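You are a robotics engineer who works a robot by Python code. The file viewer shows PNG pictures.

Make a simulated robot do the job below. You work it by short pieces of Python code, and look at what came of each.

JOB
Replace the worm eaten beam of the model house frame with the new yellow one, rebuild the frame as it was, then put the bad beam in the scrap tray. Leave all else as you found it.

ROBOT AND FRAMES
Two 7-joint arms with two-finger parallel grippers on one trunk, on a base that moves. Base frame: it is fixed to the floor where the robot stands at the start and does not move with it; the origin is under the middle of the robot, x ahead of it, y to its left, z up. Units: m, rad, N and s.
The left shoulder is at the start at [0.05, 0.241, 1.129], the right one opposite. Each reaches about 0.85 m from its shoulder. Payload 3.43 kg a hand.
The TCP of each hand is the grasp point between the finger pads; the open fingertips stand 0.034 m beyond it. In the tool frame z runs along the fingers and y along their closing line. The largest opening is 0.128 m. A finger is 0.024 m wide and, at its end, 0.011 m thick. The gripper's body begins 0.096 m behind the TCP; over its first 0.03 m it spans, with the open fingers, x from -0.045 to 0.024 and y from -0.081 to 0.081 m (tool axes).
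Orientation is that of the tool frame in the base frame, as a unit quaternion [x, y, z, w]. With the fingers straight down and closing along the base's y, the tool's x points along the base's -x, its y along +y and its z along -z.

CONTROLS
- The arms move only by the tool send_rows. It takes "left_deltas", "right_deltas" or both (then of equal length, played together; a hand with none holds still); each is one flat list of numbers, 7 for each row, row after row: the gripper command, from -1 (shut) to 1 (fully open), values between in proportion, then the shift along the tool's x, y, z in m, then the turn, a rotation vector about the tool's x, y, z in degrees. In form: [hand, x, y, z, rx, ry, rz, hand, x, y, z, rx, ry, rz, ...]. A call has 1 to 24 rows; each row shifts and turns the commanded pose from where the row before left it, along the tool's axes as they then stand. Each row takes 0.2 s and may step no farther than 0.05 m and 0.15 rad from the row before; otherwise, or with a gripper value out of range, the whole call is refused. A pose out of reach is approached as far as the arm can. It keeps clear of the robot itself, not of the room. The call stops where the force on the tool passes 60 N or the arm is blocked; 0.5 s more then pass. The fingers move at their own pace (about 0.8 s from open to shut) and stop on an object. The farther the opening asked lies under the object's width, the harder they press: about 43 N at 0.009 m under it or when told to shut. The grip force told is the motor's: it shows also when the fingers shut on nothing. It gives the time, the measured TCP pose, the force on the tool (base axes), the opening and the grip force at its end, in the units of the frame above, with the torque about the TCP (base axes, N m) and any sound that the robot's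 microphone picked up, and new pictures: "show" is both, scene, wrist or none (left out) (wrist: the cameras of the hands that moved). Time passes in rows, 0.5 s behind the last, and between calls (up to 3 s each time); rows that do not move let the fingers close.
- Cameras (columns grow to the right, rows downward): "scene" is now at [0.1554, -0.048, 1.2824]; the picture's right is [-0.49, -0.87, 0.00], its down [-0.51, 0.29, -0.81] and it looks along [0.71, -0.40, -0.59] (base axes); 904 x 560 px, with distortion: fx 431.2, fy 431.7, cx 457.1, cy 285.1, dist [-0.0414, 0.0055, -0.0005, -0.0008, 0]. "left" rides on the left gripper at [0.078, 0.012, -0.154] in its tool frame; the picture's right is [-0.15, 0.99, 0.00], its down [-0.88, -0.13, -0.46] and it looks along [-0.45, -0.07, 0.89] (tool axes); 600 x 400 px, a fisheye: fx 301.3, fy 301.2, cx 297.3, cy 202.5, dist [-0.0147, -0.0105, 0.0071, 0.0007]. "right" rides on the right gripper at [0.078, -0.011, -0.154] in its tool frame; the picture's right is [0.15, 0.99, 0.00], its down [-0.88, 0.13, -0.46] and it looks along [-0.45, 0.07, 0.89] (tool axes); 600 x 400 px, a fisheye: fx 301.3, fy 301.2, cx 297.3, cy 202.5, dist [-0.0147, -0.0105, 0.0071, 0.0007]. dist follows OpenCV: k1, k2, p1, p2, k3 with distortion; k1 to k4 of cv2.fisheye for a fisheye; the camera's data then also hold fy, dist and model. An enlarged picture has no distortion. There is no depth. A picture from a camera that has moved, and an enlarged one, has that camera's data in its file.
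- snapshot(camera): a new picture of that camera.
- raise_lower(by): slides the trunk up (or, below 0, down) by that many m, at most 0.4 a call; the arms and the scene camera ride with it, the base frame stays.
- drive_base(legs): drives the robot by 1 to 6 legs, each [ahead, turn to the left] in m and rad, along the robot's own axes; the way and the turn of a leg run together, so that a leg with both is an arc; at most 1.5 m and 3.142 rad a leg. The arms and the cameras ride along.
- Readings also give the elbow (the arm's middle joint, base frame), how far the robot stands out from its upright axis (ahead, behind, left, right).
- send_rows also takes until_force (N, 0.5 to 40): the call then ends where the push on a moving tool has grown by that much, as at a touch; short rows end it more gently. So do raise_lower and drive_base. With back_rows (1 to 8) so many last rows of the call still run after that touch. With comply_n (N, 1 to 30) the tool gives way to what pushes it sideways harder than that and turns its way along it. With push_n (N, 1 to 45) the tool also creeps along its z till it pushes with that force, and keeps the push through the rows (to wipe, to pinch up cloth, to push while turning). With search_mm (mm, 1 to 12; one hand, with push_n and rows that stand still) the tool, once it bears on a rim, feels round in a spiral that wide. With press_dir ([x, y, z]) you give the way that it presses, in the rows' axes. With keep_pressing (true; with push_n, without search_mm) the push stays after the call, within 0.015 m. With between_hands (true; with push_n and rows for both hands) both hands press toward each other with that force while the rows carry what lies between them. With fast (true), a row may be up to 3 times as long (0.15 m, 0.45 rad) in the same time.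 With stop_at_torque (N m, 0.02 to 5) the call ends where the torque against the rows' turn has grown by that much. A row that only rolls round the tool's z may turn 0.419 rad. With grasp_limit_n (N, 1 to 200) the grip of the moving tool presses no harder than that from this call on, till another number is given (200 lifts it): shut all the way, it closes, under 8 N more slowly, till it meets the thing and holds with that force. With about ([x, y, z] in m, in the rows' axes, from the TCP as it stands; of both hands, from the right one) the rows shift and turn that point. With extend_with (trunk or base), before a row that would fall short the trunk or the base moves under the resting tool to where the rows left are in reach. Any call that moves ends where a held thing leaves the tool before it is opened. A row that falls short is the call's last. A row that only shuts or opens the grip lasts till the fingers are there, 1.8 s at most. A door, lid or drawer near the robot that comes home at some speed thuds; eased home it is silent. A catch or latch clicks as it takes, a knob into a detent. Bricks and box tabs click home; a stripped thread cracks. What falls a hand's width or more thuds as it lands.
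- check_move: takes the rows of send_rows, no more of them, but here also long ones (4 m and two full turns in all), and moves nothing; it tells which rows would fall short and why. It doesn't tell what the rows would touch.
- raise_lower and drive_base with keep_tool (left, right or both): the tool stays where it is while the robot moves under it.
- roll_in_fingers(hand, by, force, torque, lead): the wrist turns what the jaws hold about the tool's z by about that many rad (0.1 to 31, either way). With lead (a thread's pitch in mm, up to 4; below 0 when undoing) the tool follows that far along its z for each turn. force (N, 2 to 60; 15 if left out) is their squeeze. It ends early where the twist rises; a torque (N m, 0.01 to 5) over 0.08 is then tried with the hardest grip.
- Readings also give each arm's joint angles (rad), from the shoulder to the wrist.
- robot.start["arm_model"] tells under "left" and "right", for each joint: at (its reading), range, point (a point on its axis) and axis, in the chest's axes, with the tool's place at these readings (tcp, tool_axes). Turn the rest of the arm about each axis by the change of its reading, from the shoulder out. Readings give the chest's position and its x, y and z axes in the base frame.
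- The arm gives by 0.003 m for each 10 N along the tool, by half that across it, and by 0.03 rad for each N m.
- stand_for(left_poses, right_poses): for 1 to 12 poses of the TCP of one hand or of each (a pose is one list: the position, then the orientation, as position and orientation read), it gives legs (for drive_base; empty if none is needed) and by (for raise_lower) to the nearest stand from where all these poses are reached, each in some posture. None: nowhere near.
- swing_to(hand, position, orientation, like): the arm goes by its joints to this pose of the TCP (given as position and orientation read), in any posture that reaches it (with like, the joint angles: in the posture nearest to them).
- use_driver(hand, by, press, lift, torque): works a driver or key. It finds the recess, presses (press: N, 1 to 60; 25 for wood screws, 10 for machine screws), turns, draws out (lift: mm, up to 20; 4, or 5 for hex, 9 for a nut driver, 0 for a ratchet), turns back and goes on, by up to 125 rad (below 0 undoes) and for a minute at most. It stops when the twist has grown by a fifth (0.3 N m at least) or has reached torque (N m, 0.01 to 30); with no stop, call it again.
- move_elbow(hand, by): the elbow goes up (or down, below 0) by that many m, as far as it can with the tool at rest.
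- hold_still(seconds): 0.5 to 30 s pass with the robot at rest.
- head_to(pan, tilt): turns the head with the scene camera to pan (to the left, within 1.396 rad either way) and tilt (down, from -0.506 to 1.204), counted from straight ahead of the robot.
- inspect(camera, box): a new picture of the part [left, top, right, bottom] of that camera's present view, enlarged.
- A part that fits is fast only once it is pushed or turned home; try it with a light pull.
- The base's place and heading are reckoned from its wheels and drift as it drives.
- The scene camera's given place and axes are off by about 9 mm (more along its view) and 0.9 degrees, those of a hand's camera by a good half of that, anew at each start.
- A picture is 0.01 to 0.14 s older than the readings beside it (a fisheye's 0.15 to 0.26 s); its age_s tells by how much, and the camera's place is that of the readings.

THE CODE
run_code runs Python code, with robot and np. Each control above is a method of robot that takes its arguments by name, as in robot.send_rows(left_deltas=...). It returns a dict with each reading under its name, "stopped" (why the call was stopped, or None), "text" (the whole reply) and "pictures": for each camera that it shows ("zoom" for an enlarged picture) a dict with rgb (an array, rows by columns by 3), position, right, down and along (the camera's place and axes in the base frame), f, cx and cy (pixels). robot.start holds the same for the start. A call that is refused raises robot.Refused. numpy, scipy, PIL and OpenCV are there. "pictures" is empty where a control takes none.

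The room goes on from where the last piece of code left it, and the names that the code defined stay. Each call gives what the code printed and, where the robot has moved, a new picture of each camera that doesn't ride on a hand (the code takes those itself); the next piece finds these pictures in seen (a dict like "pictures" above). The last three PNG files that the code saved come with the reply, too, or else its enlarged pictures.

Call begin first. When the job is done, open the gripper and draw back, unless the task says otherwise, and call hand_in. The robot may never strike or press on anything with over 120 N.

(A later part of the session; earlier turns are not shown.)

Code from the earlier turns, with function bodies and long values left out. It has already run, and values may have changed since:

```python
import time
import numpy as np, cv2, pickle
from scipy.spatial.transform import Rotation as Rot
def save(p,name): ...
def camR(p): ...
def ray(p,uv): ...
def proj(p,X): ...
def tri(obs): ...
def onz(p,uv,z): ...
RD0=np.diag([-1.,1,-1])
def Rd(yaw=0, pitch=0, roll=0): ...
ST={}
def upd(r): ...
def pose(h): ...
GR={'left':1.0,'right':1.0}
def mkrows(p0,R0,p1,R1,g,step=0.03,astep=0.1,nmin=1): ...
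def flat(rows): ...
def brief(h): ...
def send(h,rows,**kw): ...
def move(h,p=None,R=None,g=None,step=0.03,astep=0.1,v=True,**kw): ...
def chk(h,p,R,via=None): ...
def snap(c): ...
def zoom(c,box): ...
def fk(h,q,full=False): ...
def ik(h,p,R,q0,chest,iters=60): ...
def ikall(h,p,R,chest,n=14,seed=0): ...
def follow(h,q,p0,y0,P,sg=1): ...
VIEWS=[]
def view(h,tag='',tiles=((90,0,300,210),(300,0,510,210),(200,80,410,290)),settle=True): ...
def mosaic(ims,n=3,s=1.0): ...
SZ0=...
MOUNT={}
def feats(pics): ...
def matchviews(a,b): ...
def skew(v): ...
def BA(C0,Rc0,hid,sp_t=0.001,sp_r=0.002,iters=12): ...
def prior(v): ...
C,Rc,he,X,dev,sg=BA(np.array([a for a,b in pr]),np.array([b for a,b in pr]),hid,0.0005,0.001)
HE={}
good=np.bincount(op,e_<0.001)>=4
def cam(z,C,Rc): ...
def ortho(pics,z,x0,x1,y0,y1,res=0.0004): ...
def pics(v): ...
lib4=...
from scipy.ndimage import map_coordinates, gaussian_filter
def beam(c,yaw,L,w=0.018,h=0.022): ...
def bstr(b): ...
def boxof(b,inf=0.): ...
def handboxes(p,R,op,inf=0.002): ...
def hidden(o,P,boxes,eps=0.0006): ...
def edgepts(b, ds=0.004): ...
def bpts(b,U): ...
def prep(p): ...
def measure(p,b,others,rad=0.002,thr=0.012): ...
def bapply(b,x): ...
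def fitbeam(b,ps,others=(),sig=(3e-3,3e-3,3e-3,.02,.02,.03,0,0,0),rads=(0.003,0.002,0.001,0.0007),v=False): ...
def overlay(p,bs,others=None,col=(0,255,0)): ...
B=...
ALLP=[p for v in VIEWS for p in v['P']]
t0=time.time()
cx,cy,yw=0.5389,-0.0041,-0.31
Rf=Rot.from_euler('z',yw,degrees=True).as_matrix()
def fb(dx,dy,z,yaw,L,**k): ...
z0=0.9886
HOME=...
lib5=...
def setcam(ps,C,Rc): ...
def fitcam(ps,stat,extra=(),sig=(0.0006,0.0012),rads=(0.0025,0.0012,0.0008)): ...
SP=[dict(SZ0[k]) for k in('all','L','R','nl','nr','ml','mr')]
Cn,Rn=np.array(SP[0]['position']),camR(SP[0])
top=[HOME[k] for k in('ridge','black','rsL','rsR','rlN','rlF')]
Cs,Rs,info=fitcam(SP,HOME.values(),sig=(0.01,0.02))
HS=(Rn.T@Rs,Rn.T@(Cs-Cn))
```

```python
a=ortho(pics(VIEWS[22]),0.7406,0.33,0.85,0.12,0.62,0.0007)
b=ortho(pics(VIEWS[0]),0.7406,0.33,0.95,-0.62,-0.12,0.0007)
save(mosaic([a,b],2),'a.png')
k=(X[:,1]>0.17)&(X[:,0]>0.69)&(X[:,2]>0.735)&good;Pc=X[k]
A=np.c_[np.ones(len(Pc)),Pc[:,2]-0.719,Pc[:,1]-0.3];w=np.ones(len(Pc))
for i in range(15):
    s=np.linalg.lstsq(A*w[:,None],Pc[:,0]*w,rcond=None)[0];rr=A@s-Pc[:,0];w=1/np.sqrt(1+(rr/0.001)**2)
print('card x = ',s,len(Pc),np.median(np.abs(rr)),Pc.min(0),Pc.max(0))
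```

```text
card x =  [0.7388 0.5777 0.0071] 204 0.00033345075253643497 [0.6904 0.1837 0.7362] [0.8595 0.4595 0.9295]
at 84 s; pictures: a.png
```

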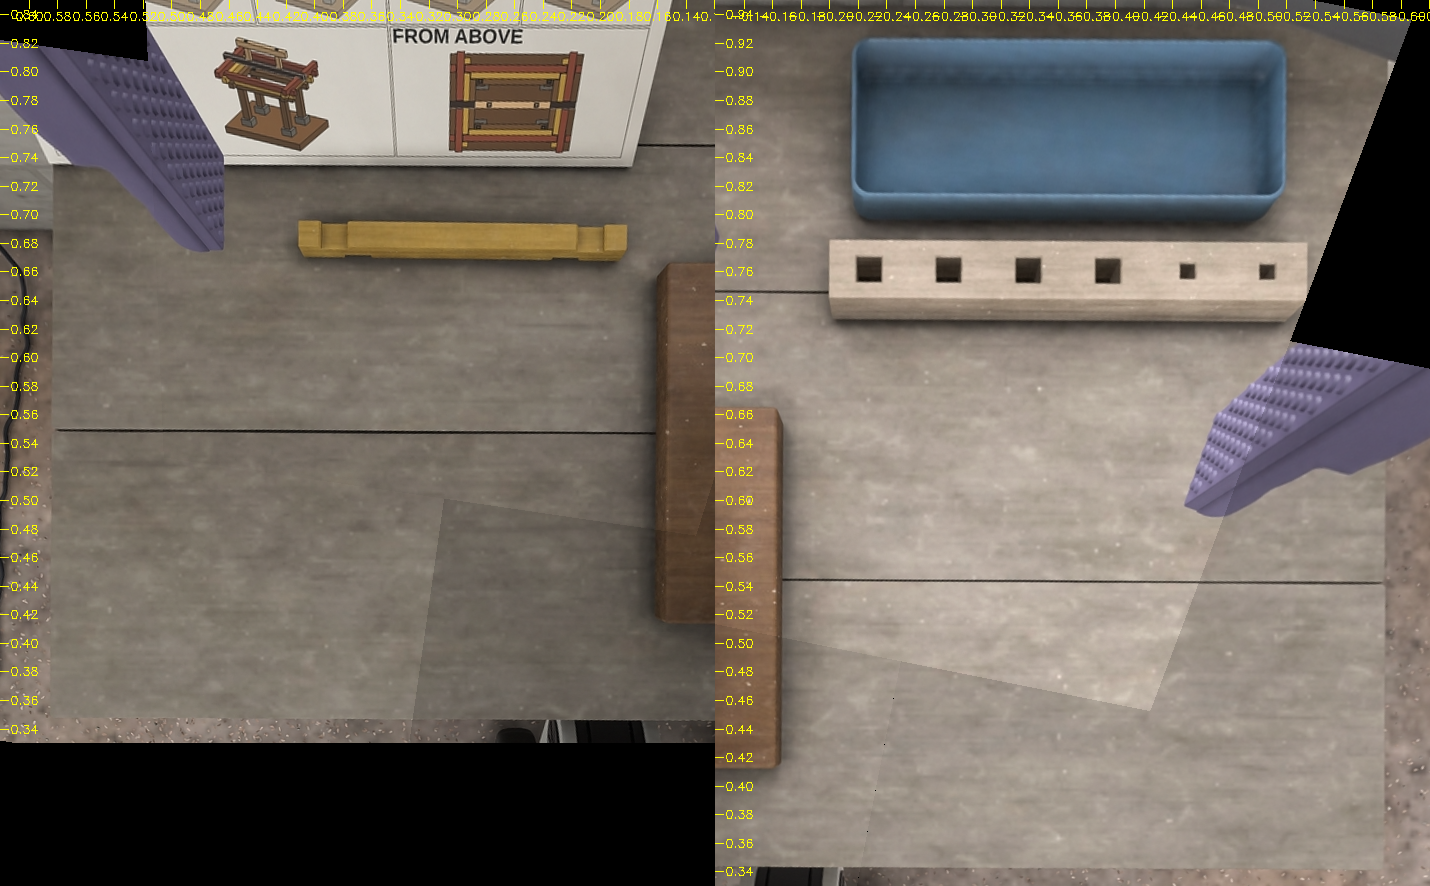

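```python
NEW,info=fitbeam(dict(beam([0.688,0.296,0.7404],89.3,0.2296,0.0178,0.0216),tn=[0.09],bn=[0.075]),[p for i in(12,13,17,20,21,22) for p in VIEWS[i]['P']],[boxof(b,0.002) for b in HOME.values()],sig=(3e-3,3e-3,1e-3,.002,.002,.03,0,0,0))
print(bstr(NEW),info)
GR['left']=GR['right']=-1
upd(robot.send_rows(left_deltas=[-1,0,0,0,0,0,0],right_deltas=[-1,0,0,0,0,0,0],grasp_limit_n=20)); upd(robot.hold_still(seconds=1))
print(brief('left'));print(brief('right'))
ims=[];FZ={}
for h in('left','right'):
    z=zoom(h,[240,100,400,260]);FZ[h]=z;zt_=cam(z,HE[h][1],HE[h][0]);im=z['rgb'].copy()
    for x in(-0.012,0.012):
        for y in(-0.011,0,0.011):
            for zz in np.arange(0.034,-0.04,-0.004):
                u=proj(zt_,[x,y,zz])[0]
                if x>0: cv2.circle(im,(int(u[0]*16),int(u[1]*16)),16,(0,255,0),-1,cv2.LINE_AA,4)
    ims.append(im)
save(mosaic(ims,2,1.5),'a.png')
```

```text
c=[685.4 296.4 740.9] yaw=89.23 pitch=0.01 roll=-0.29 L=229.6 w=17.8 h=21.6 {'n': 1406, 'med': 0.101, 'sd': array([0.05, 0.06, 0.16, 0.09, 0.09, 0.03])}
left p=[0.5617 0.3002 1.1198] zyx=[ 0.    0.34 -0.46] F=[0.4, 0.2, -0.2] M=[0.03, 0.04, 0.01] open=0.0 gf=0.1 stop=None
right p=[ 0.5429 -0.3806  1.0616] zyx=[-44.82   0.19   0.45] F=[-0.7, 0.5, 0.4] M=[-0.02, -0.03, -0.01] open=0.0003 gf=0.0 stop=None
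at 90 s; pictures: scene, a.png
```

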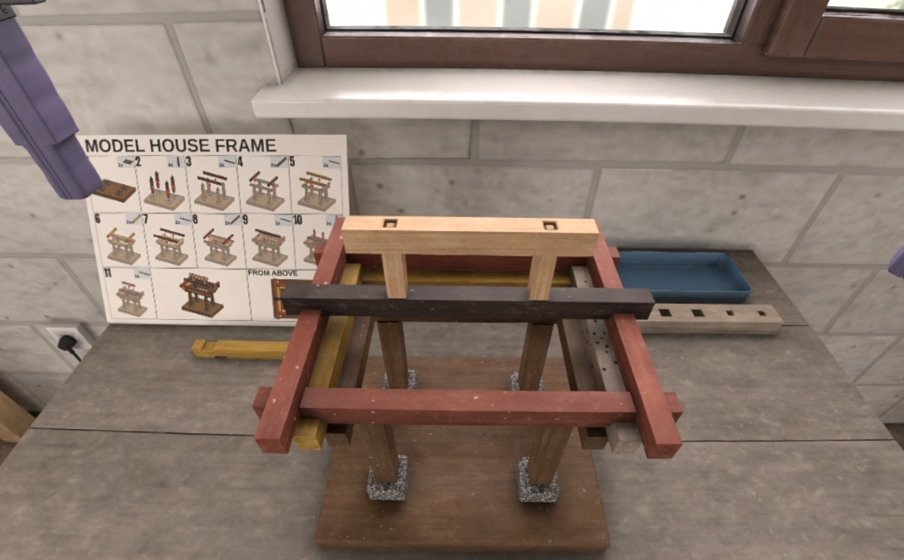

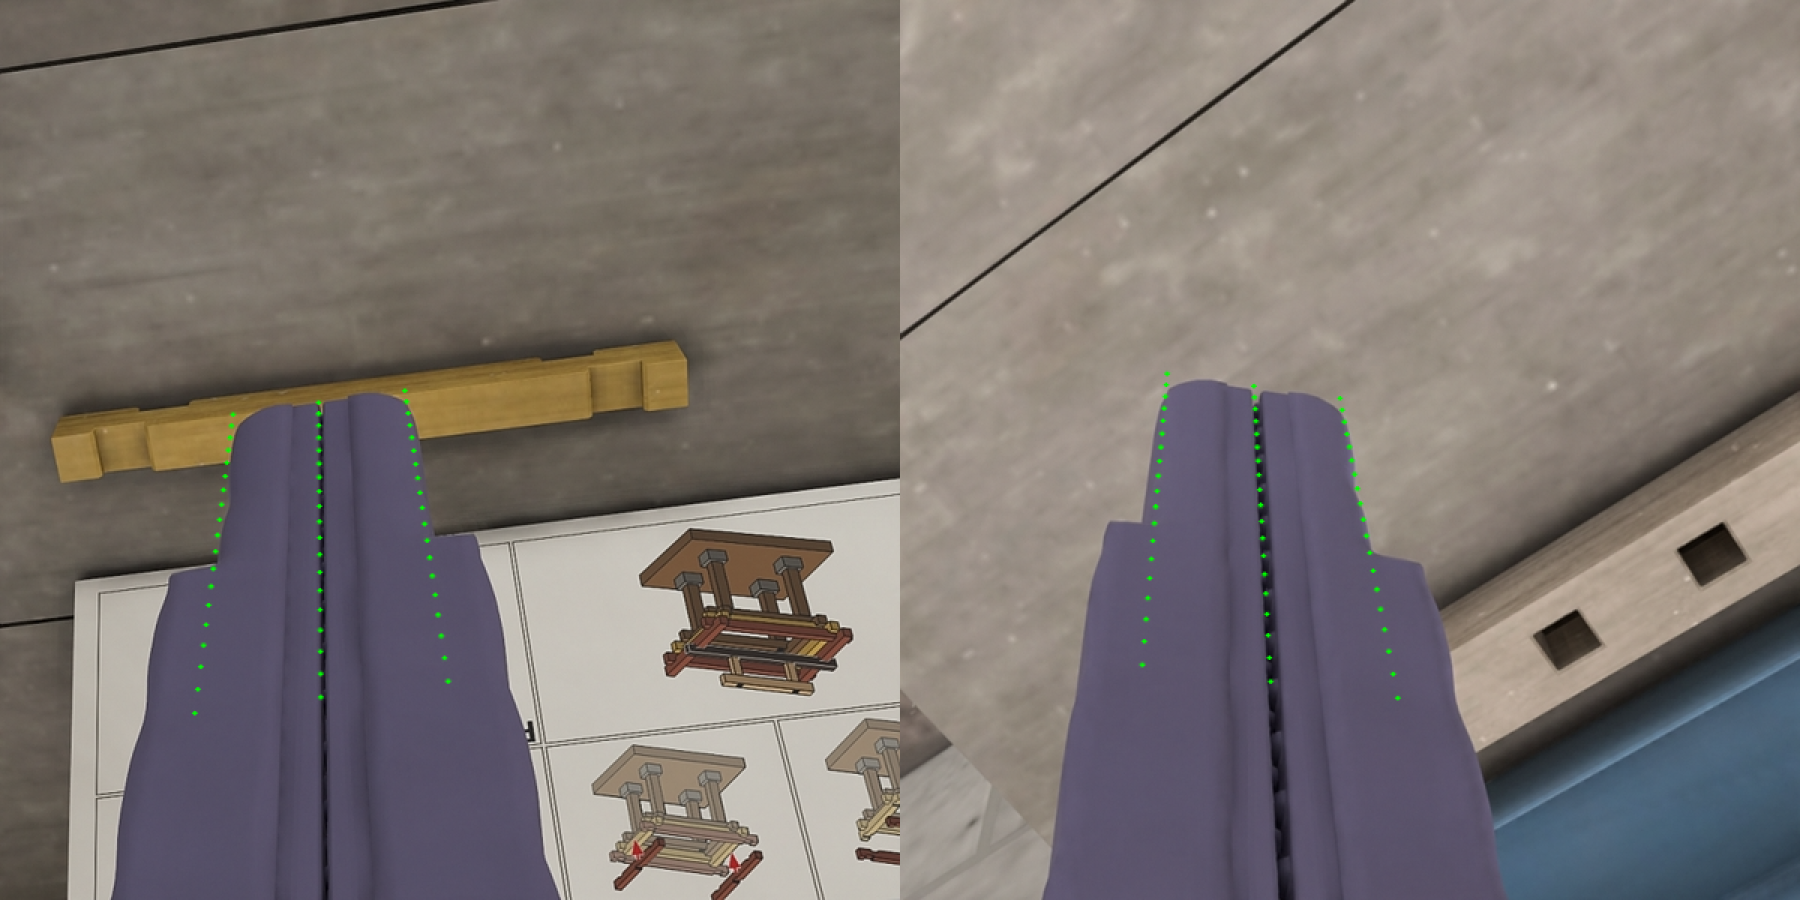

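```python
lib6=r'''
TILES=((90,0,300,210),(320,0,530,210),(200,80,410,290),(225,0,400,175))
def gval(op): return -1+2*op/0.128
def grab(h,tiles=TILES,settle=0.5):
    if settle: upd(robot.hold_still(seconds=settle))
    p,R=pose(h);ps=[zoom(h,b) for b in tiles];Rm,tm=MOUNT[h]
    Rt=Rot.from_matrix([camR(ps[0])@Rm.T,R]).mean([2,1]).as_matrix();pt=(p+ps[0]['position']-Rt@tm)/2
    setcam(ps,pt+Rt@HE[h][1],Rt@HE[h][0])
    for z in ps: z['occ']=handboxes(pt,Rt,ST[h+'_opening'])
    return ps,pt,Rt
def tool_of(h,ps):
    Rt=camR(ps[0])@HE[h][0].T;return np.array(ps[0]['position'])-Rt@HE[h][1],Rt
def inworld(b,p,R):
    c=dict(b);c['c']=p+R@b['c'];c['R']=R@b['R'];return c
def intool(b,p,R):
    c=dict(b);c['c']=R.T@(b['c']-p);c['R']=R.T@b['R'];return c
HELD={'left':{},'right':{}}
def statics(): return [CUR[k] for k in CUR if k not in HELD['left'] and k not in HELD['right']]
LAST={}
def locate(h,tiles=TILES,v=True,settle=0.5):
    ps,pt,Rt=grab(h,tiles,settle)
    ex=[boxof(inworld(b,pt,Rt),0.002) for b in HELD[h].values()]
    C,Rc,info=fitcam(ps,statics(),ex)
    p,R=tool_of(h,ps);LAST[h]=(ps,p,R)
    if v: print('loc',h,np.round(p*1e3,2),np.round(Rot.from_matrix(R@RD0.T).as_euler('ZYX',degrees=True),2),info,'F',ST.get(h+'_mean force'),'M',ST[h+'_moment'])
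    return p,R
def nudge(h,dp,dr=(0,0,0),n=1,**kw):
    # shift dp and turn dr (rotation vector, degrees) in base axes
    p0,R0=pose(h);R1=Rot.from_rotvec(np.radians(dr)).as_matrix()@R0
    return send(h,mkrows(p0,R0,p0+np.array(dp),R1,GR[h],0.03,0.1,n),**kw)
def servo(h,p,R,tol=0.0003,rtol=0.12,n=5,gain=0.85,mask=(1,1,1),v=True):
    for i in range(n+1):
        pc,Rc=locate(h,v=False);dp=(np.array(p)-pc)*mask;dr=np.degrees(Rot.from_matrix(R@Rc.T).as_rotvec())
        if v: print('  err mm',np.round(dp*1e3,2),'deg',np.round(dr,2),'F',ST.get(h+'_mean force'))
        if (np.abs(dp*[1,1,0.5]).max()<tol and np.abs(dr).max()<rtol) or i==n: break
        nudge(h,dp*gain,dr*gain)
    return dp,dr
SBOX=dict(all=[240,195,700,480],L=[240,205,420,460],R=[530,205,700,465])
def sgrab(boxes):
    ps=[zoom('scene',b) for b in boxes];Rn=camR(ps[0]);setcam(ps,ps[0]['position']+Rn@HS[1],Rn@HS[0])
    occ=[]
    for h in('left','right'): occ+=handboxes(*pose(h),ST[h+'_opening'],0.003)
    for z in ps: z['occ']=occ
    return ps
def sbox(P,m=25):
    s=snap('scene');Rn=camR(s);s=cam(s,s['position']+Rn@HS[1],Rn@HS[0]);uv=proj(s,P)
    return [max(0,uv[:,0].min()-m),max(0,uv[:,1].min()-m),min(904,uv[:,0].max()+m),min(560,uv[:,1].max()+m)]
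'''
open('lib6.py','w').write(lib6); exec(lib6)
CUR={k:dict(b) for k,b in HOME.items()};CUR['new']=NEW
RL=Rd(-90+yw);RS=Rd(yw)
OP=0.040
GR['right']=gval(OP); send('right',[[GR['right'],0,0,0,0,0,0]])
print(chk('left',[cx,cy,1.0156],RL,via=[([0.55,0.25,1.14],RL),([cx,cy,1.14],RL)]))
move('left',[0.55,0.25,1.14],RL,g=gval(OP))
move('left',[cx,cy,1.125],RL)
t0=time.time();servo('left',[cx,cy,1.125],RL);print(time.time()-t0)
save(mosaic([overlay(p,statics()) for p in LAST['left'][0]],4,0.75),'a.png')
```

```text
every row is in reach
left p=[0.5491 0.2496 1.1376] zyx=[-90.4   -0.24   0.08] F=[0.5, 1.0, 0.1] M=[0.01, 0.04, 0.01] open=0.0398 gf=0.1 stop=None
left p=[ 0.5376 -0.0074  1.1241] zyx=[-90.16  -0.16   0.16] F=[-1.0, 0.4, -0.2] M=[-0.03, -0.03, -0.01] open=0.0398 gf=0.0 stop=None
  err mm [0.97 4.27 0.36] deg [-0.06  0.2  -0.1 ] F [-0.01, -0.06, -0.15]
  err mm [ 0.61 -0.99 -0.65] deg [-0.05 -0.31 -0.1 ] F [-0.1, -0.04, -0.09]
  err mm [-0.39 -0.89  0.4 ] deg [-0.07 -0.31 -0.1 ] F [0.39, 0.15, 0.33]
  err mm [-0.01 -1.01  0.4 ] deg [-0.04  0.21 -0.1 ] F [0.28, 0.31, -0.4]
  err mm [-0.02 -0.97  0.37] deg [-0.04  0.2  -0.09] F [0.03, -0.03, 0.18]
  err mm [-0.23  0.1  -0.58] deg [-0.02 -0.3   0.45] F [-0.16, -0.15, -0.27]
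71.92666673660278
at 102 s; pictures: scene, a.png
```

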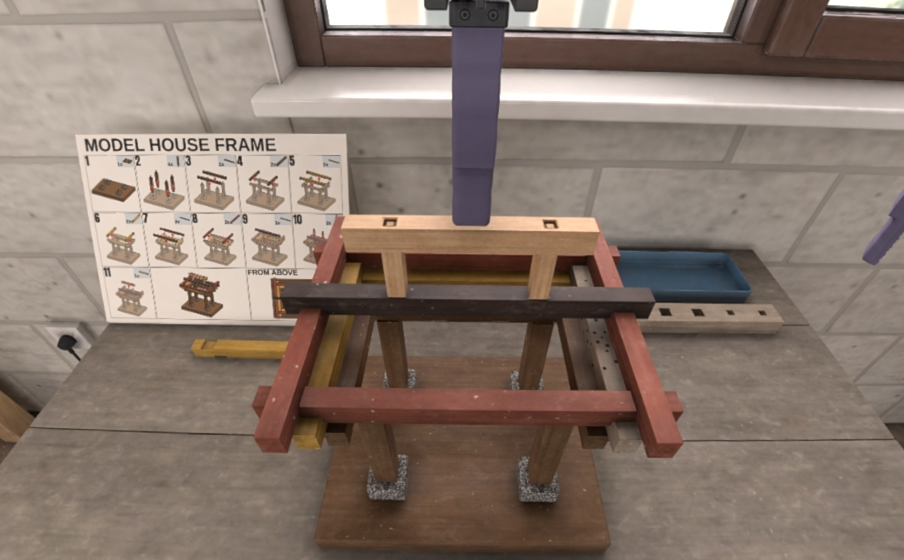

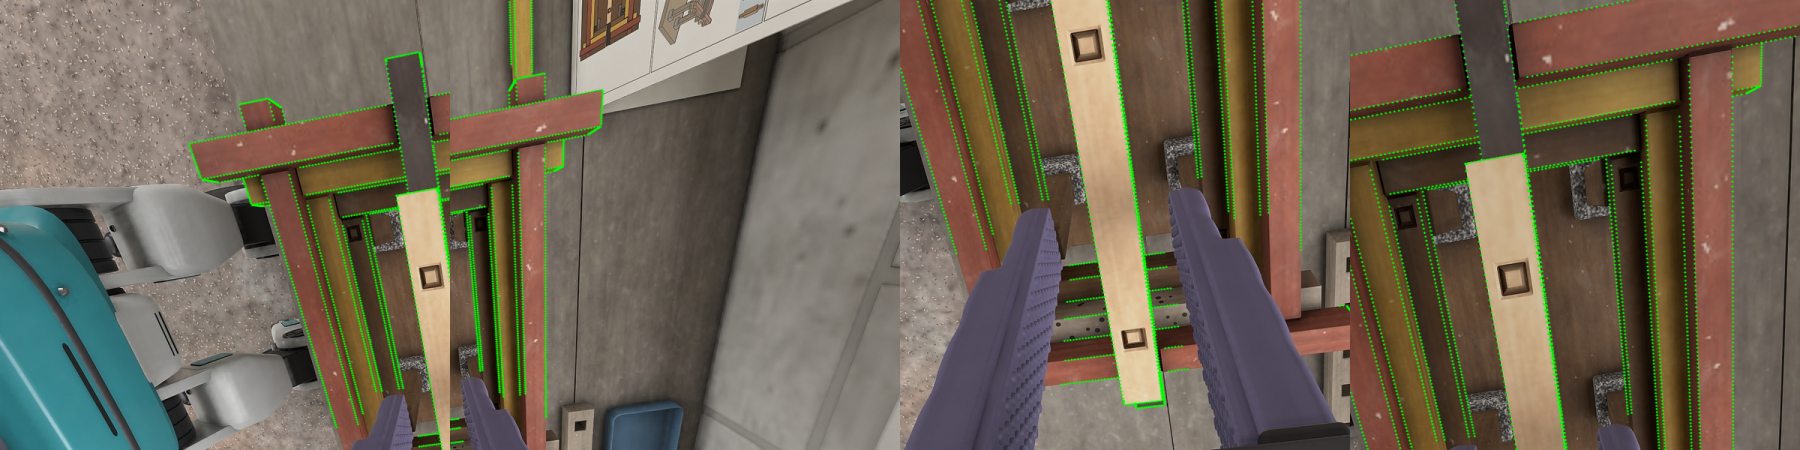

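```python
pc,Rc_=LAST['left'][1:]
tgt=np.array([cx,cy,1.0156])
nudge('left',tgt-pc,np.degrees(Rot.from_matrix(RL@Rc_.T).as_rotvec())*0.5,until_force=5)
print(brief('left'))
servo('left',tgt,RL,tol=0.0005,rtol=0.35,n=3)
save(mosaic([overlay(p,statics()) for p in LAST['left'][0]],4,0.75),'a.png')
```

```text
left p=[ 0.536  -0.0022  1.0137] zyx=[-90.49  -0.08   0.08] F=[0.3, 1.2, 0.3] M=[0.03, 0.01, 0.0] open=0.0398 gf=0.1 stop=None
  err mm [ 2.82 -0.17  2.22] deg [-0.01 -0.01  0.06] F [-0.37, 0.35, 0.02]
  err mm [-0.62 -0.37 -0.2 ] deg [-0.03 -0.01  0.05] F [0.37, 0.3, 0.24]
  err mm [-0.61 -0.37 -0.22] deg [-0.03 -0.    0.05] F [0.47, 0.14, 0.26]
  err mm [-0.63  0.6  -0.26] deg [-0.03  0.    0.04] F [0.23, 0.45, 0.05]
at 110 s; pictures: scene, a.png
```

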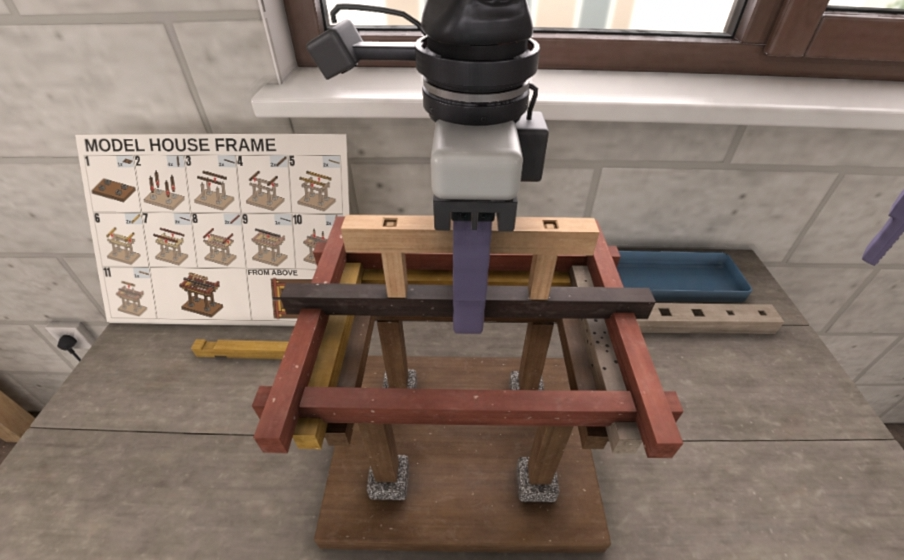

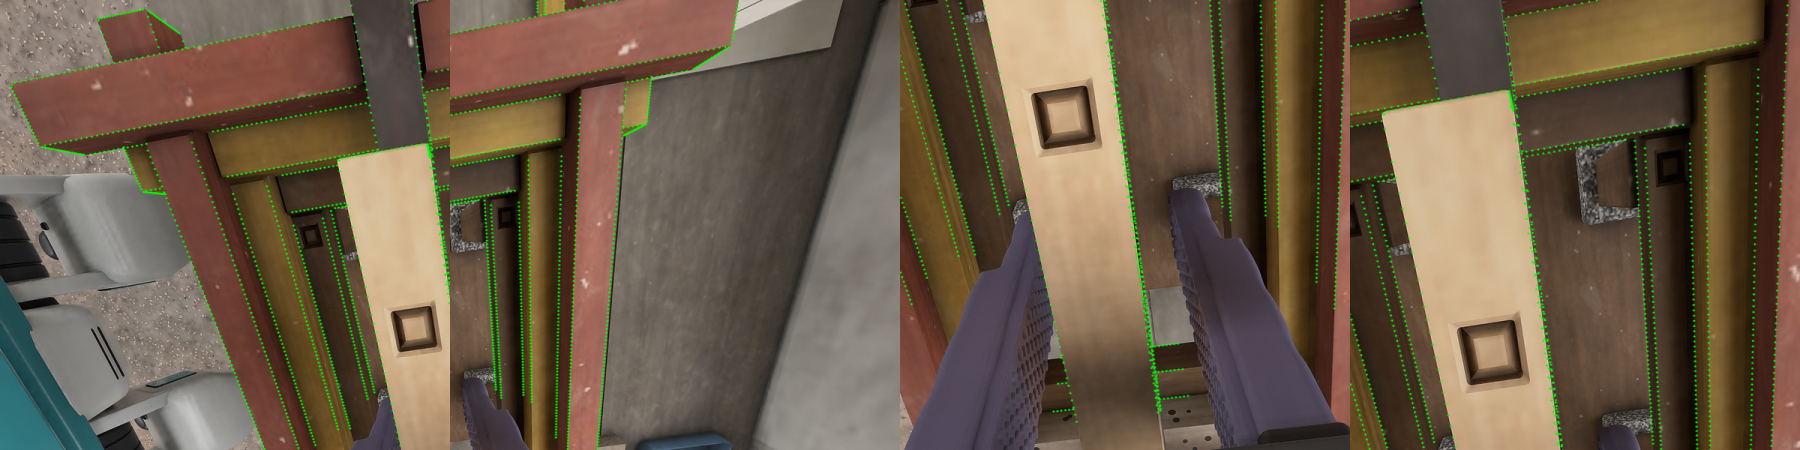

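```python
def grip(h,lim=20):
    GR[h]=-1; send(h,[[-1,0,0,0,0,0,0]],grasp_limit_n=lim); upd(robot.hold_still(seconds=1.0))
    print(brief(h),'mean',ST[h+'_mean force'])
def sounds(r): 
    return [l for l in r['text'].split('\n') if any(w in l.lower() for w in('sound','heard','thud','click','microph'))]
grip('left',20)
print(ST['text'])
locate('left')
SZ=sgrab([SBOX['all'],[270,210,430,330],[510,210,670,330]])
print(fitcam(SZ,statics())[2])
for k in('ridge','black','rsL','rsR','rlN'):
    b,info=fitbeam(CUR[k],SZ+LAST['left'][0],[boxof(x,0.0005) for kk,x in CUR.items() if kk!=k],rads=(0.002,0.001));print(k,bstr(b),info)
save(SZ[0],'a.png')
```

```text
left p=[ 0.5393 -0.0046  1.0152] zyx=[-90.49  -0.08  -0.08] F=[-0.9, 0.5, 0.2] M=[0.0, 0.02, 0.01] open=0.0177 gf=17.5 stop=None mean [-0.78, -0.18, 0.11]
clock: 113.5
left_position: [0.5393, -0.0046, 1.0152]
left_orientation: [0.71, 0.704, 0.0, 0.001]
left_ft_force: [-0.9, 0.5, 0.2]
left_mean force: [-0.78, -0.18, 0.11]
left_moment: [0.0, 0.02, 0.01]
left_opening: 0.0177
left_grip_force: 17.5
left_joint angles: [2.068, 0.162, -1.82, 1.48, 2.077, -1.473, -0.347]
left_elbow: [0.4221, 0.2705, 1.2723]
right_position: [0.5428, -0.3806, 1.0617]
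right_orientation: [0.382, 0.924, 0.001, -0.003]
right_ft_force: [0.1, -0.5, 0.2]
right_mean force: [-0.16, -0.04, -0.14]
right_moment: [0.01, 0.02, 0.01]
right_opening: 0.0401
right_grip_force: 0.2
right_joint angles: [2.424, 1.033, -2.194, 1.611, -1.157, 1.696, -1.888]
right_elbow: [0.2701, -0.5004, 1.2514]
trunk travel left (down, up): [-0.301, 0.1]
robot x, y, heading: [0.0976, 0.0003, 0.0]
stands out: [0.507, 0.28, 0.335, 0.568]
chest position: [0.0984, -0.0013, 1.1294]
chest axes: [[1.0, -0.0016, 0.0001], [0.0016, 1.0, 0.0], [-0.0001, 0.0, 1.0]]
head pan, tilt: [0.0, 0.749]
loc left [ 539.07   -4.76 1016.  ] [-90.36   0.02   0.12] {'n': 1472, 'med': 0.078, 'dx': array([-0.04, -0.02, -0.02,  0.04, -0.18,  0.  ])} F [-0.99, -0.33, 0.0] M [-0.04, 0.02, 0.0]
{'n': 1965, 'med': 0.156, 'dx': array([-0.68, -0.01, -0.26, -0.01, -0.05,  0.01])}
ridge c=[ 539.    -4.1 1072.6] yaw=89.64 pitch=0.02 roll=-0.22 L=189.6 w=17.8 h=21.6 {'n': 226, 'med': 0.044, 'sd': array([0.08, 0.12, 0.1 , 0.44, 0.1 , 0.12])}
black c=[ 539.5   -4.2 1000.5] yaw=89.74 pitch=-0.05 roll=0.55 L=319.6 w=17.8 h=21.6 {'n': 461, 'med': 0.079, 'sd': array([0.17, 0.12, 0.11, 0.24, 0.09, 0.09])}
rsL c=[539.8 131.  988.4] yaw=-0.30 pitch=-0.05 roll=0.08 L=259.6 w=17.8 h=21.6 {'n': 420, 'med': 0.052, 'sd': array([0.1 , 0.05, 0.13, 0.17, 0.06, 0.03])}
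rsR c=[ 538.4 -139.2  988.2] yaw=-0.41 pitch=0.15 roll=-0.46 L=259.6 w=17.8 h=21.6 {'n': 217, 'med': 0.043, 'sd': array([0.55, 0.52, 0.98, 0.29, 0.4 , 0.21])}
rlN c=[448.9  -3.6 976.4] yaw=89.68 pitch=0.01 roll=0.34 L=319.6 w=17.8 h=21.6 {'n': 361, 'med': 0.04, 'sd': array([0.09, 0.04, 0.07, 0.21, 0.06, 0.03])}
at 114 s; pictures: scene, a.png
```

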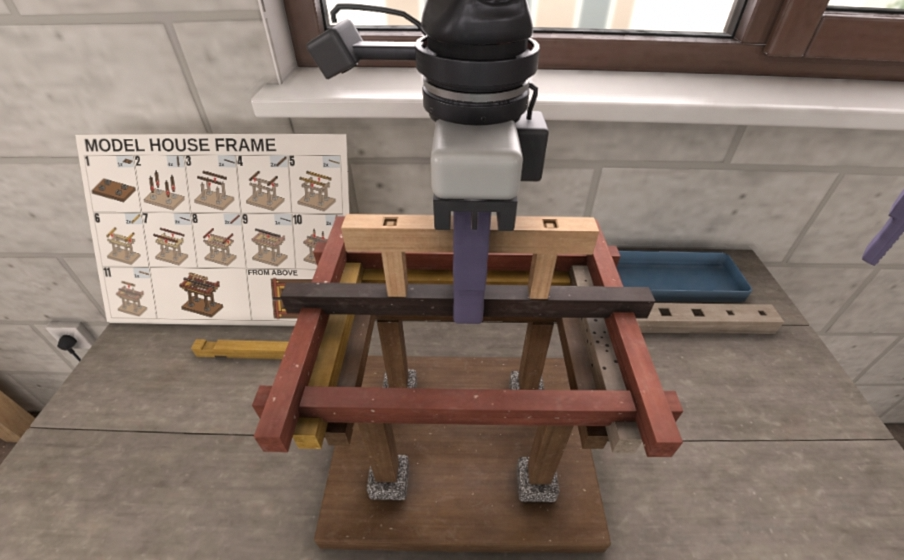

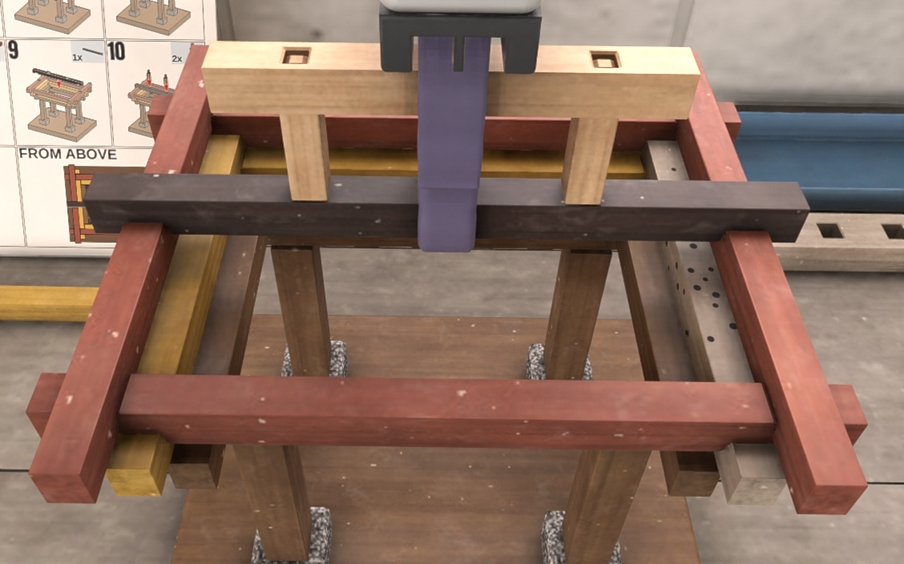

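```python
pc,Rc_=LAST['left'][1:]
HELD['left']={k:intool(CUR[k],pc,Rc_) for k in('ridge','black')}
GRASP={'roof':(pc.copy(),Rc_.copy())}
r=nudge('left',[0,0,0.004],n=4); print(sounds(r))
pc,Rc_=locate('left')
def heldfit(h,keys=None,sboxes=None,sig=(2e-3,2e-3,3e-3,.01,.02,.02,0,0,0),rads=(0.003,0.0015,0.0008),show=None,cam_ok=True):
    ps,pc,Rc_=LAST[h];out={};SZ=[]
    Wd={k:inworld(b,pc,Rc_) for k,b in HELD[h].items()}
    if sboxes:
        SZ=sgrab(sboxes);i=fitcam(SZ,statics(),[boxof(b,0.002) for b in Wd.values()])[2];LAST['scene']=SZ
    for k in keys or HELD[h]:
        oth=[boxof(x,0.0005) for x in statics()]+[boxof(x,0.0005) for kk,x in Wd.items() if kk!=k]
        out[k],info=fitbeam(Wd[k],ps+SZ,oth,sig=sig,rads=rads)
        print(' held',k,bstr(out[k]),info,'slip mm',np.round((out[k]['c']-Wd[k]['c'])*1e3,2))
    return out
o=heldfit('left',sboxes=[SBOX['all'],[270,210,430,330],[510,210,670,330]])
save(mosaic(LAST['scene'][1:],2),'a.png')
```

```text
[]
loc left [ 540.17   -4.36 1020.17] [-90.37  -0.07   0.09] {'n': 1395, 'med': 0.163, 'dx': array([-0.52, -0.88, -0.27, -0.01, -0.07,  0.02])} F [-0.91, -0.32, -1.31] M [0.02, 0.02, -0.04]
 held ridge c=[ 540.    -3.8 1076.7] yaw=89.49 pitch=0.13 roll=0.13 L=189.6 w=17.8 h=21.6 {'n': 221, 'med': 0.066, 'sd': array([0.11, 0.14, 0.11, 0.39, 0.11, 0.13])} slip mm [-0.06 -0.16 -0.06]
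 held black c=[ 540.4   -3.8 1004.7] yaw=89.65 pitch=0.02 roll=0.52 L=319.6 w=17.8 h=21.6 {'n': 459, 'med': 0.09, 'sd': array([0.18, 0.12, 0.12, 0.23, 0.09, 0.09])} slip mm [ 0.42 -0.09 -0.04]
at 116 s; pictures: scene, a.png
```

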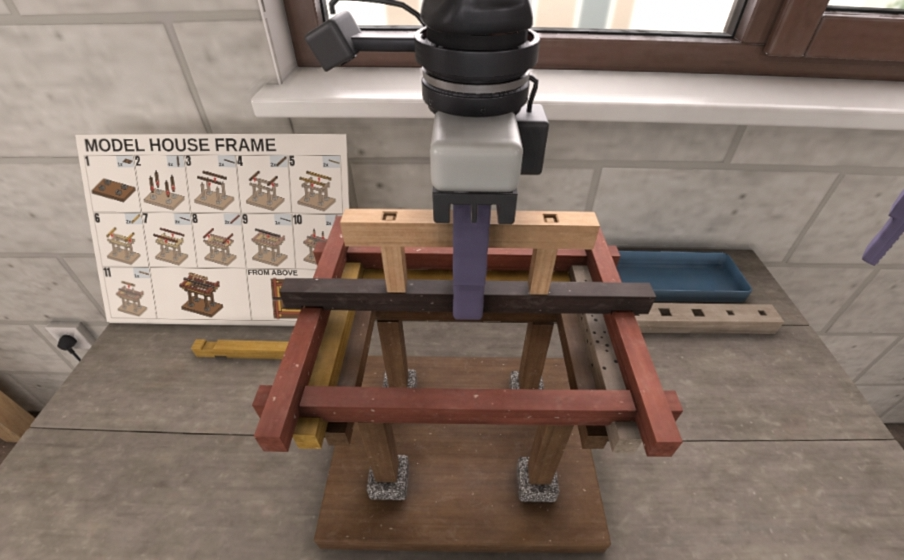

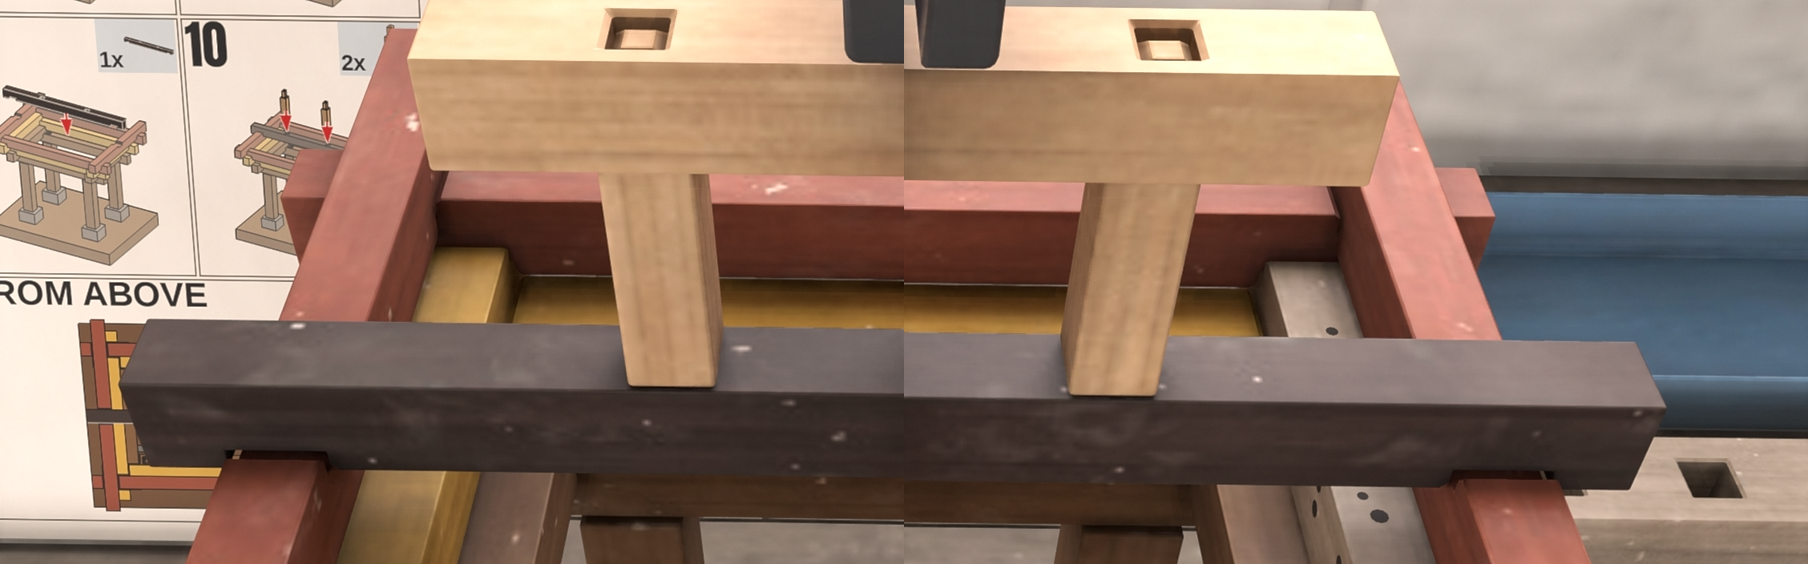

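```python
r=nudge('left',[-0.001,0,0.010],n=6); print(sounds(r))
pc,Rc_=locate('left')
r=nudge('left',[0,0,0.035],n=5); print(sounds(r))
pc,Rc_=locate('left')
o=heldfit('left',sboxes=[[240,160,700,480]])
def audit(keys,ps,rads=(0.002,0.001)):
    for k in keys:
        oth=[boxof(x,0.0005) for kk,x in CUR.items() if kk!=k and kk not in HELD['left'] and kk not in HELD['right']]
        for h in('left','right'): oth+=[boxof(inworld(b,*pose(h)),0.003) for b in HELD[h].values()]
        b,info=fitbeam(CUR[k],ps,oth,rads=rads);ref=HOME.get(k if k!='new' else 'ysR')
        print(k,'off mm',np.round((b['c']-ref['c'])*1e3,2),'deg',np.round(np.degrees(Rot.from_matrix(b['R']@ref['R'].T).as_rotvec()),2),info)
audit(['rsL','rsR','rlN','rlF'],LAST['scene']+LAST['left'][0])
save(LAST['scene'][0],'a.png')
```

```text
[]
loc left [ 539.27   -5.83 1031.56] [-90.36  -0.05   0.12] {'n': 1474, 'med': 0.16, 'dx': array([-0.54,  0.45, -0.34,  0.01, -0.1 ,  0.08])} F [0.05, -0.14, -1.63] M [-0.01, -0.01, -0.05]
[]
loc left [ 538.28   -5.49 1065.45] [-90.36   0.04   0.1 ] {'n': 1528, 'med': 0.202, 'dx': array([-0.6 ,  0.19,  0.3 , -0.01, -0.08,  0.05])} F [-0.16, 0.08, -1.54] M [-0.02, -0.03, -0.02]
 held ridge c=[ 538.2   -4.8 1121.9] yaw=89.65 pitch=0.02 roll=0.22 L=189.6 w=17.8 h=21.6 {'n': 143, 'med': 0.039, 'sd': array([0.1 , 0.15, 0.11, 0.47, 0.1 , 0.14])} slip mm [ 0.11  0.05 -0.18]
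 held black c=[ 538.8   -5.1 1050.1] yaw=89.82 pitch=-0.12 roll=0.04 L=319.6 w=17.8 h=21.6 {'n': 236, 'med': 0.054, 'sd': array([0.19, 0.15, 0.13, 0.3 , 0.08, 0.09])} slip mm [ 0.66 -0.27  0.  ]
rsL off mm [ 0.34 -0.03 -0.01] deg [ 0.02 -0.08 -0.02] {'n': 391, 'med': 0.061, 'sd': array([0.1 , 0.05, 0.14, 0.17, 0.07, 0.02])}
rsR off mm [ 0.42 -0.05  0.17] deg [-0.6  -0.05 -0.05] {'n': 175, 'med': 0.057, 'sd': array([0.57, 0.43, 0.83, 0.31, 0.2 , 0.1 ])}
rlN off mm [ 0.23  0.08 -0.1 ] deg [0.01 0.38 0.02] {'n': 433, 'med': 0.05, 'sd': array([0.1 , 0.04, 0.07, 0.18, 0.05, 0.03])}
rlF off mm [ 0.29  0.4  -0.08] deg [-0.16 -0.04 -0.04] {'n': 394, 'med': 0.047, 'sd': array([0.55, 0.25, 0.77, 0.19, 0.51, 0.16])}
at 120 s; pictures: scene, a.png
```

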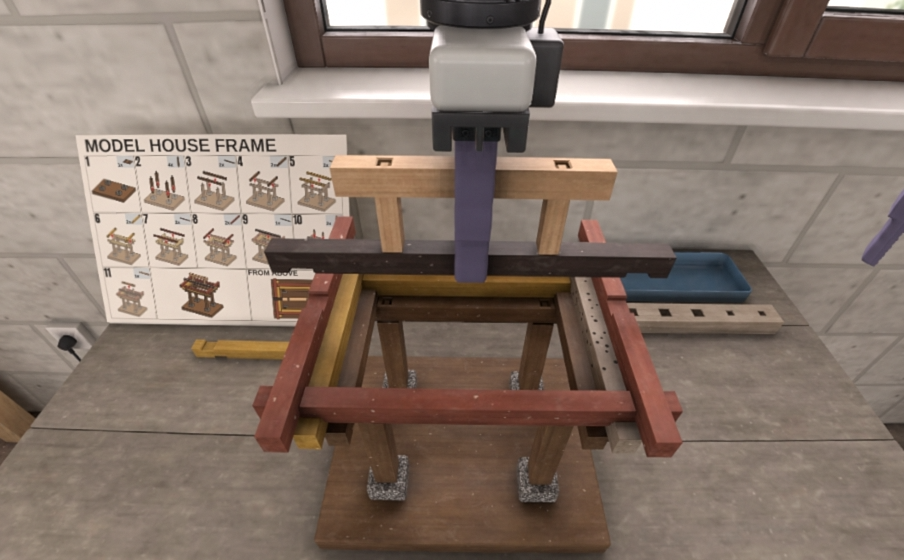

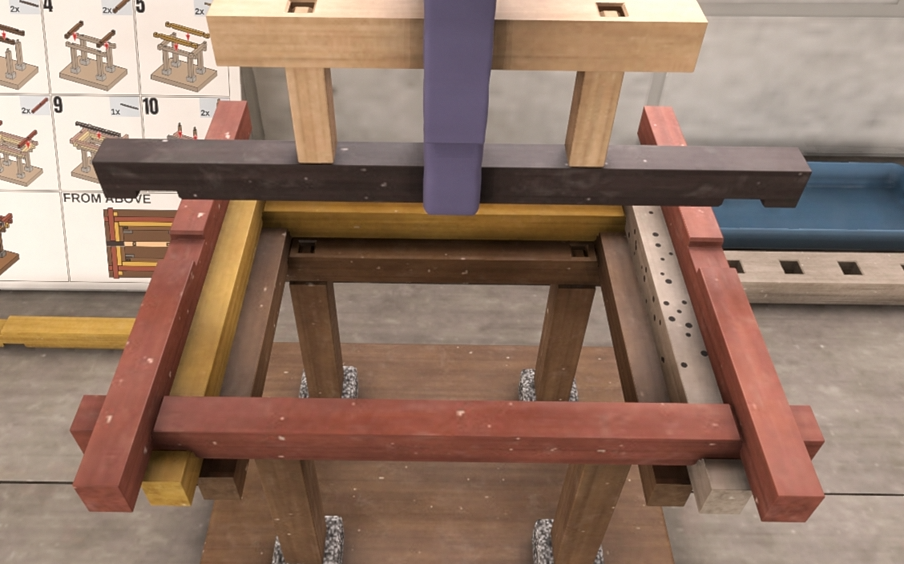

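```python
ZT=0.7188
print(chk('left',[0.42,0.40,0.756],RL,via=[([0.54,0.40,1.065],RL),([0.42,0.40,0.95],RL)]))
move('left',[0.54,0.40,1.065],RL,step=0.02)
move('left',[0.42,0.40,0.95],RL,step=0.02)
move('left',[0.42,0.40,0.775],RL,step=0.02)
upd(robot.head_to(pan=0.7,tilt=0.85)); print(ST['left_joint angles'])
```

```text
every row is in reach
left p=[0.5397 0.4018 1.0641] zyx=[-90.08  -0.08   0.08] F=[0.3, -0.4, -1.4] M=[0.04, -0.01, -0.01] open=0.0177 gf=16.8 stop=None
left p=[0.4189 0.3989 0.9513] zyx=[-90.32  -0.08  -0.24] F=[0.0, 0.6, -2.1] M=[-0.03, -0.03, -0.01] open=0.0177 gf=16.7 stop=None
left p=[0.421  0.4002 0.7727] zyx=[-90.32   0.08  -0.24] F=[-0.5, -0.1, -2.0] M=[-0.07, -0.02, 0.0] open=0.0177 gf=17.4 stop=None
[1.766, 1.511, -2.203, 2.101, 1.353, -1.19, -0.948]
at 130 s; pictures: scene
```

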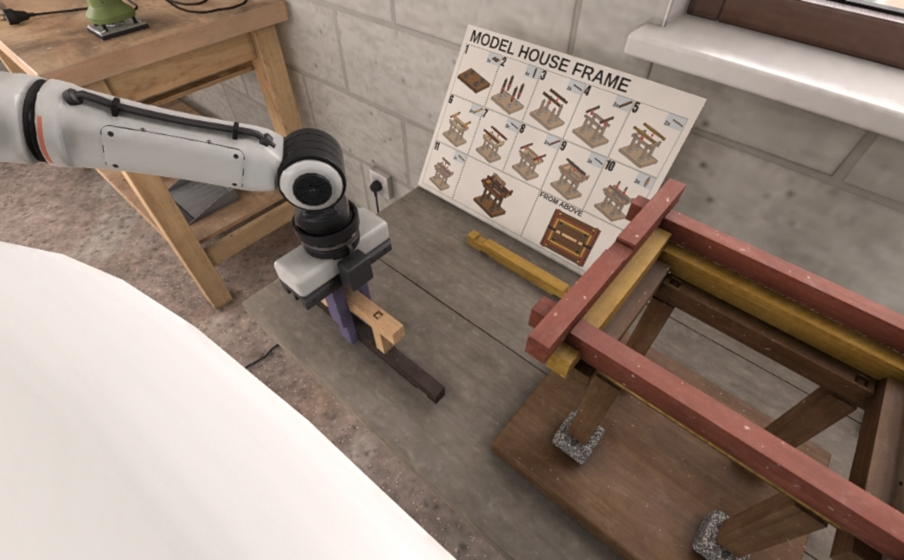

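```python
def mf(h,t=1.0):
    upd(robot.hold_still(seconds=t)); return np.array(ST[h+'_mean force'])
def down(h,d,stepmm=0.5,F=2.5):
    n=int(round(d*1e3/stepmm));p0,R0=pose(h)
    rows=[[GR[h],*(R0.T@[0,0,-d/n]),0,0,0]]*n
    r=send(h,rows,until_force=F);print(brief(h),sounds(r));return r
nudge('left',[0,0,-0.011],n=4);print(brief('left'),mf('left'))
r=down('left',0.009)
print(mf('left'),brief('left'))
print(r['text'])
```

```text
left p=[0.4188 0.3989 0.763 ] zyx=[-90.32   0.08  -0.24] F=[-0.3, 0.6, -2.2] M=[-0.01, -0.02, 0.01] open=0.0177 gf=16.6 stop=None [-0.22  0.17 -1.57]
STOPPED stopped in row 18 (left hand): the force on the tool changed by as much as was asked; the commanded pose now lies on the row's line, as far along as the tool got
left p=[0.4187 0.4006 0.7562] zyx=[-90.49   0.    -0.  ] F=[-0.4, -1.8, -0.5] M=[0.13, -0.02, 0.02] open=0.0177 gf=16.5 stop=stopped in row 18 (left hand): the force on the tool changed by as much as was asked; the commanded pose now lies on the row's line, as far along as the tool got []
[ 0.02 -0.8  -0.1 ] left p=[0.4187 0.4007 0.7562] zyx=[-90.49   0.    -0.  ] F=[-0.1, -1.7, -0.6] M=[0.13, -0.01, 0.03] open=0.0177 gf=16.7 stop=None
clock: 136.7
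left_position: [0.4187, 0.4006, 0.7562]
left_orientation: [0.71, 0.704, 0.0, 0.0]
left_ft_force: [-0.4, -1.8, -0.5]
left_moment: [0.13, -0.02, 0.02]
left_opening: 0.0177
left_grip_force: 16.5
left_joint angles: [1.721, 1.485, -2.22, 2.082, 1.321, -1.134, -0.927]
left_elbow: [0.1921, 0.5469, 1.1229]
right_position: [0.5428, -0.3807, 1.0616]
right_orientation: [0.382, 0.924, 0.001, -0.003]
right_ft_force: [-0.5, 0.0, 0.0]
right_moment: [-0.01, -0.03, -0.01]
right_opening: 0.0401
right_grip_force: 0.1
right_joint angles: [2.424, 1.033, -2.196, 1.613, -1.159, 1.696, -1.887]
right_elbow: [0.2701, -0.5004, 1.2514]
left joints allow a turn about the tool's z of: [2.094, -3.84]
trunk travel left (down, up): [-0.301, 0.1]
robot x, y, heading: [0.0976, 0.0003, 0.0]
stands out: [0.507, 0.28, 0.612, 0.569]
chest position: [0.0989, -0.0013, 1.1298]
chest axes: [[1.0, -0.0016, 0.0], [0.0016, 1.0, 0.0001], [0.0, -0.0001, 1.0]]
head pan, tilt: [0.698, 0.852]
stopped in row 18 (left hand): the force on the tool changed by as much as was asked; the commanded pose now lies on the row's line, as far along as the tool got
at 138 s; pictures: scene
```

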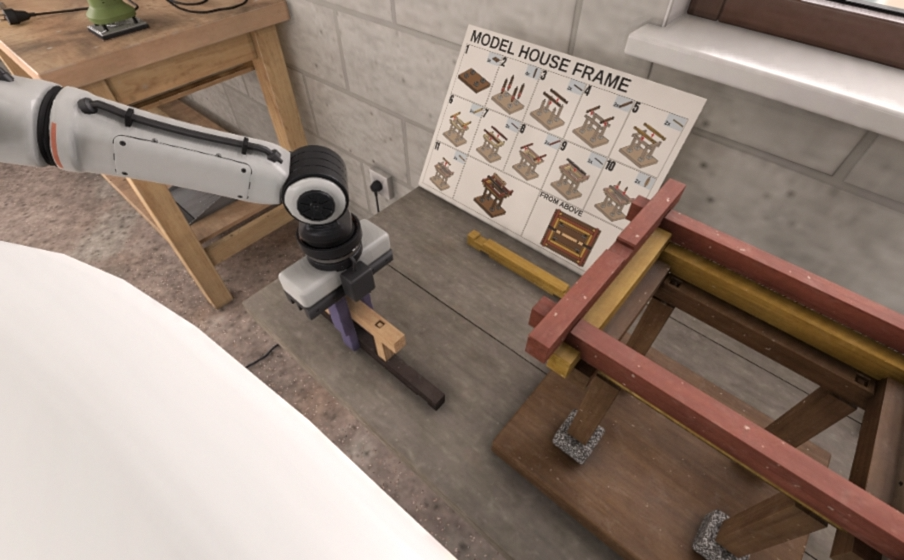

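```python
def release(h,ops=(0.024,0.04)):
    for op in ops:
        GR[h]=gval(op); r=send(h,[[GR[h],0,0,0,0,0,0]]*2)
        if sounds(r): print(sounds(r))
    print(brief(h))
ps,pt,Rt=grab('left',TILES[2:])
for k,b in HELD['left'].items(): CUR[k]=inworld(b,pt,Rt)
STORE={'roof':(pt.copy(),Rt.copy())}
release('left');HELD['left']={}
print(mf('left'))
ps,pt,Rt=grab('left',TILES[2:])
b,info=fitbeam(CUR['ridge'],ps,[],sig=(2e-3,2e-3,5e-4,.01,.005,.02,0,0,0));print(bstr(CUR['ridge']),'\n',bstr(b),info)
save(mosaic([overlay(p,[b]) for p in ps],2),'a.png')
```

```text
left p=[0.4187 0.4008 0.7562] zyx=[-90.49   0.    -0.  ] F=[0.1, -0.8, 0.5] M=[0.0, -0.02, 0.01] open=0.0397 gf=0.0 stop=None
[-0.13  0.16 -0.12]
c=[419.5 401.5 812.3] yaw=89.65 pitch=0.00 roll=0.19 L=189.6 w=17.8 h=21.6 
 c=[419.5 401.6 812.3] yaw=89.62 pitch=0.00 roll=0.19 L=189.6 w=17.8 h=21.6 {'n': 41, 'med': 0.007, 'sd': array([0.18, 0.2 , 0.5 , 0.57, 0.29, 0.2 ])}
at 142 s; pictures: scene, a.png
```

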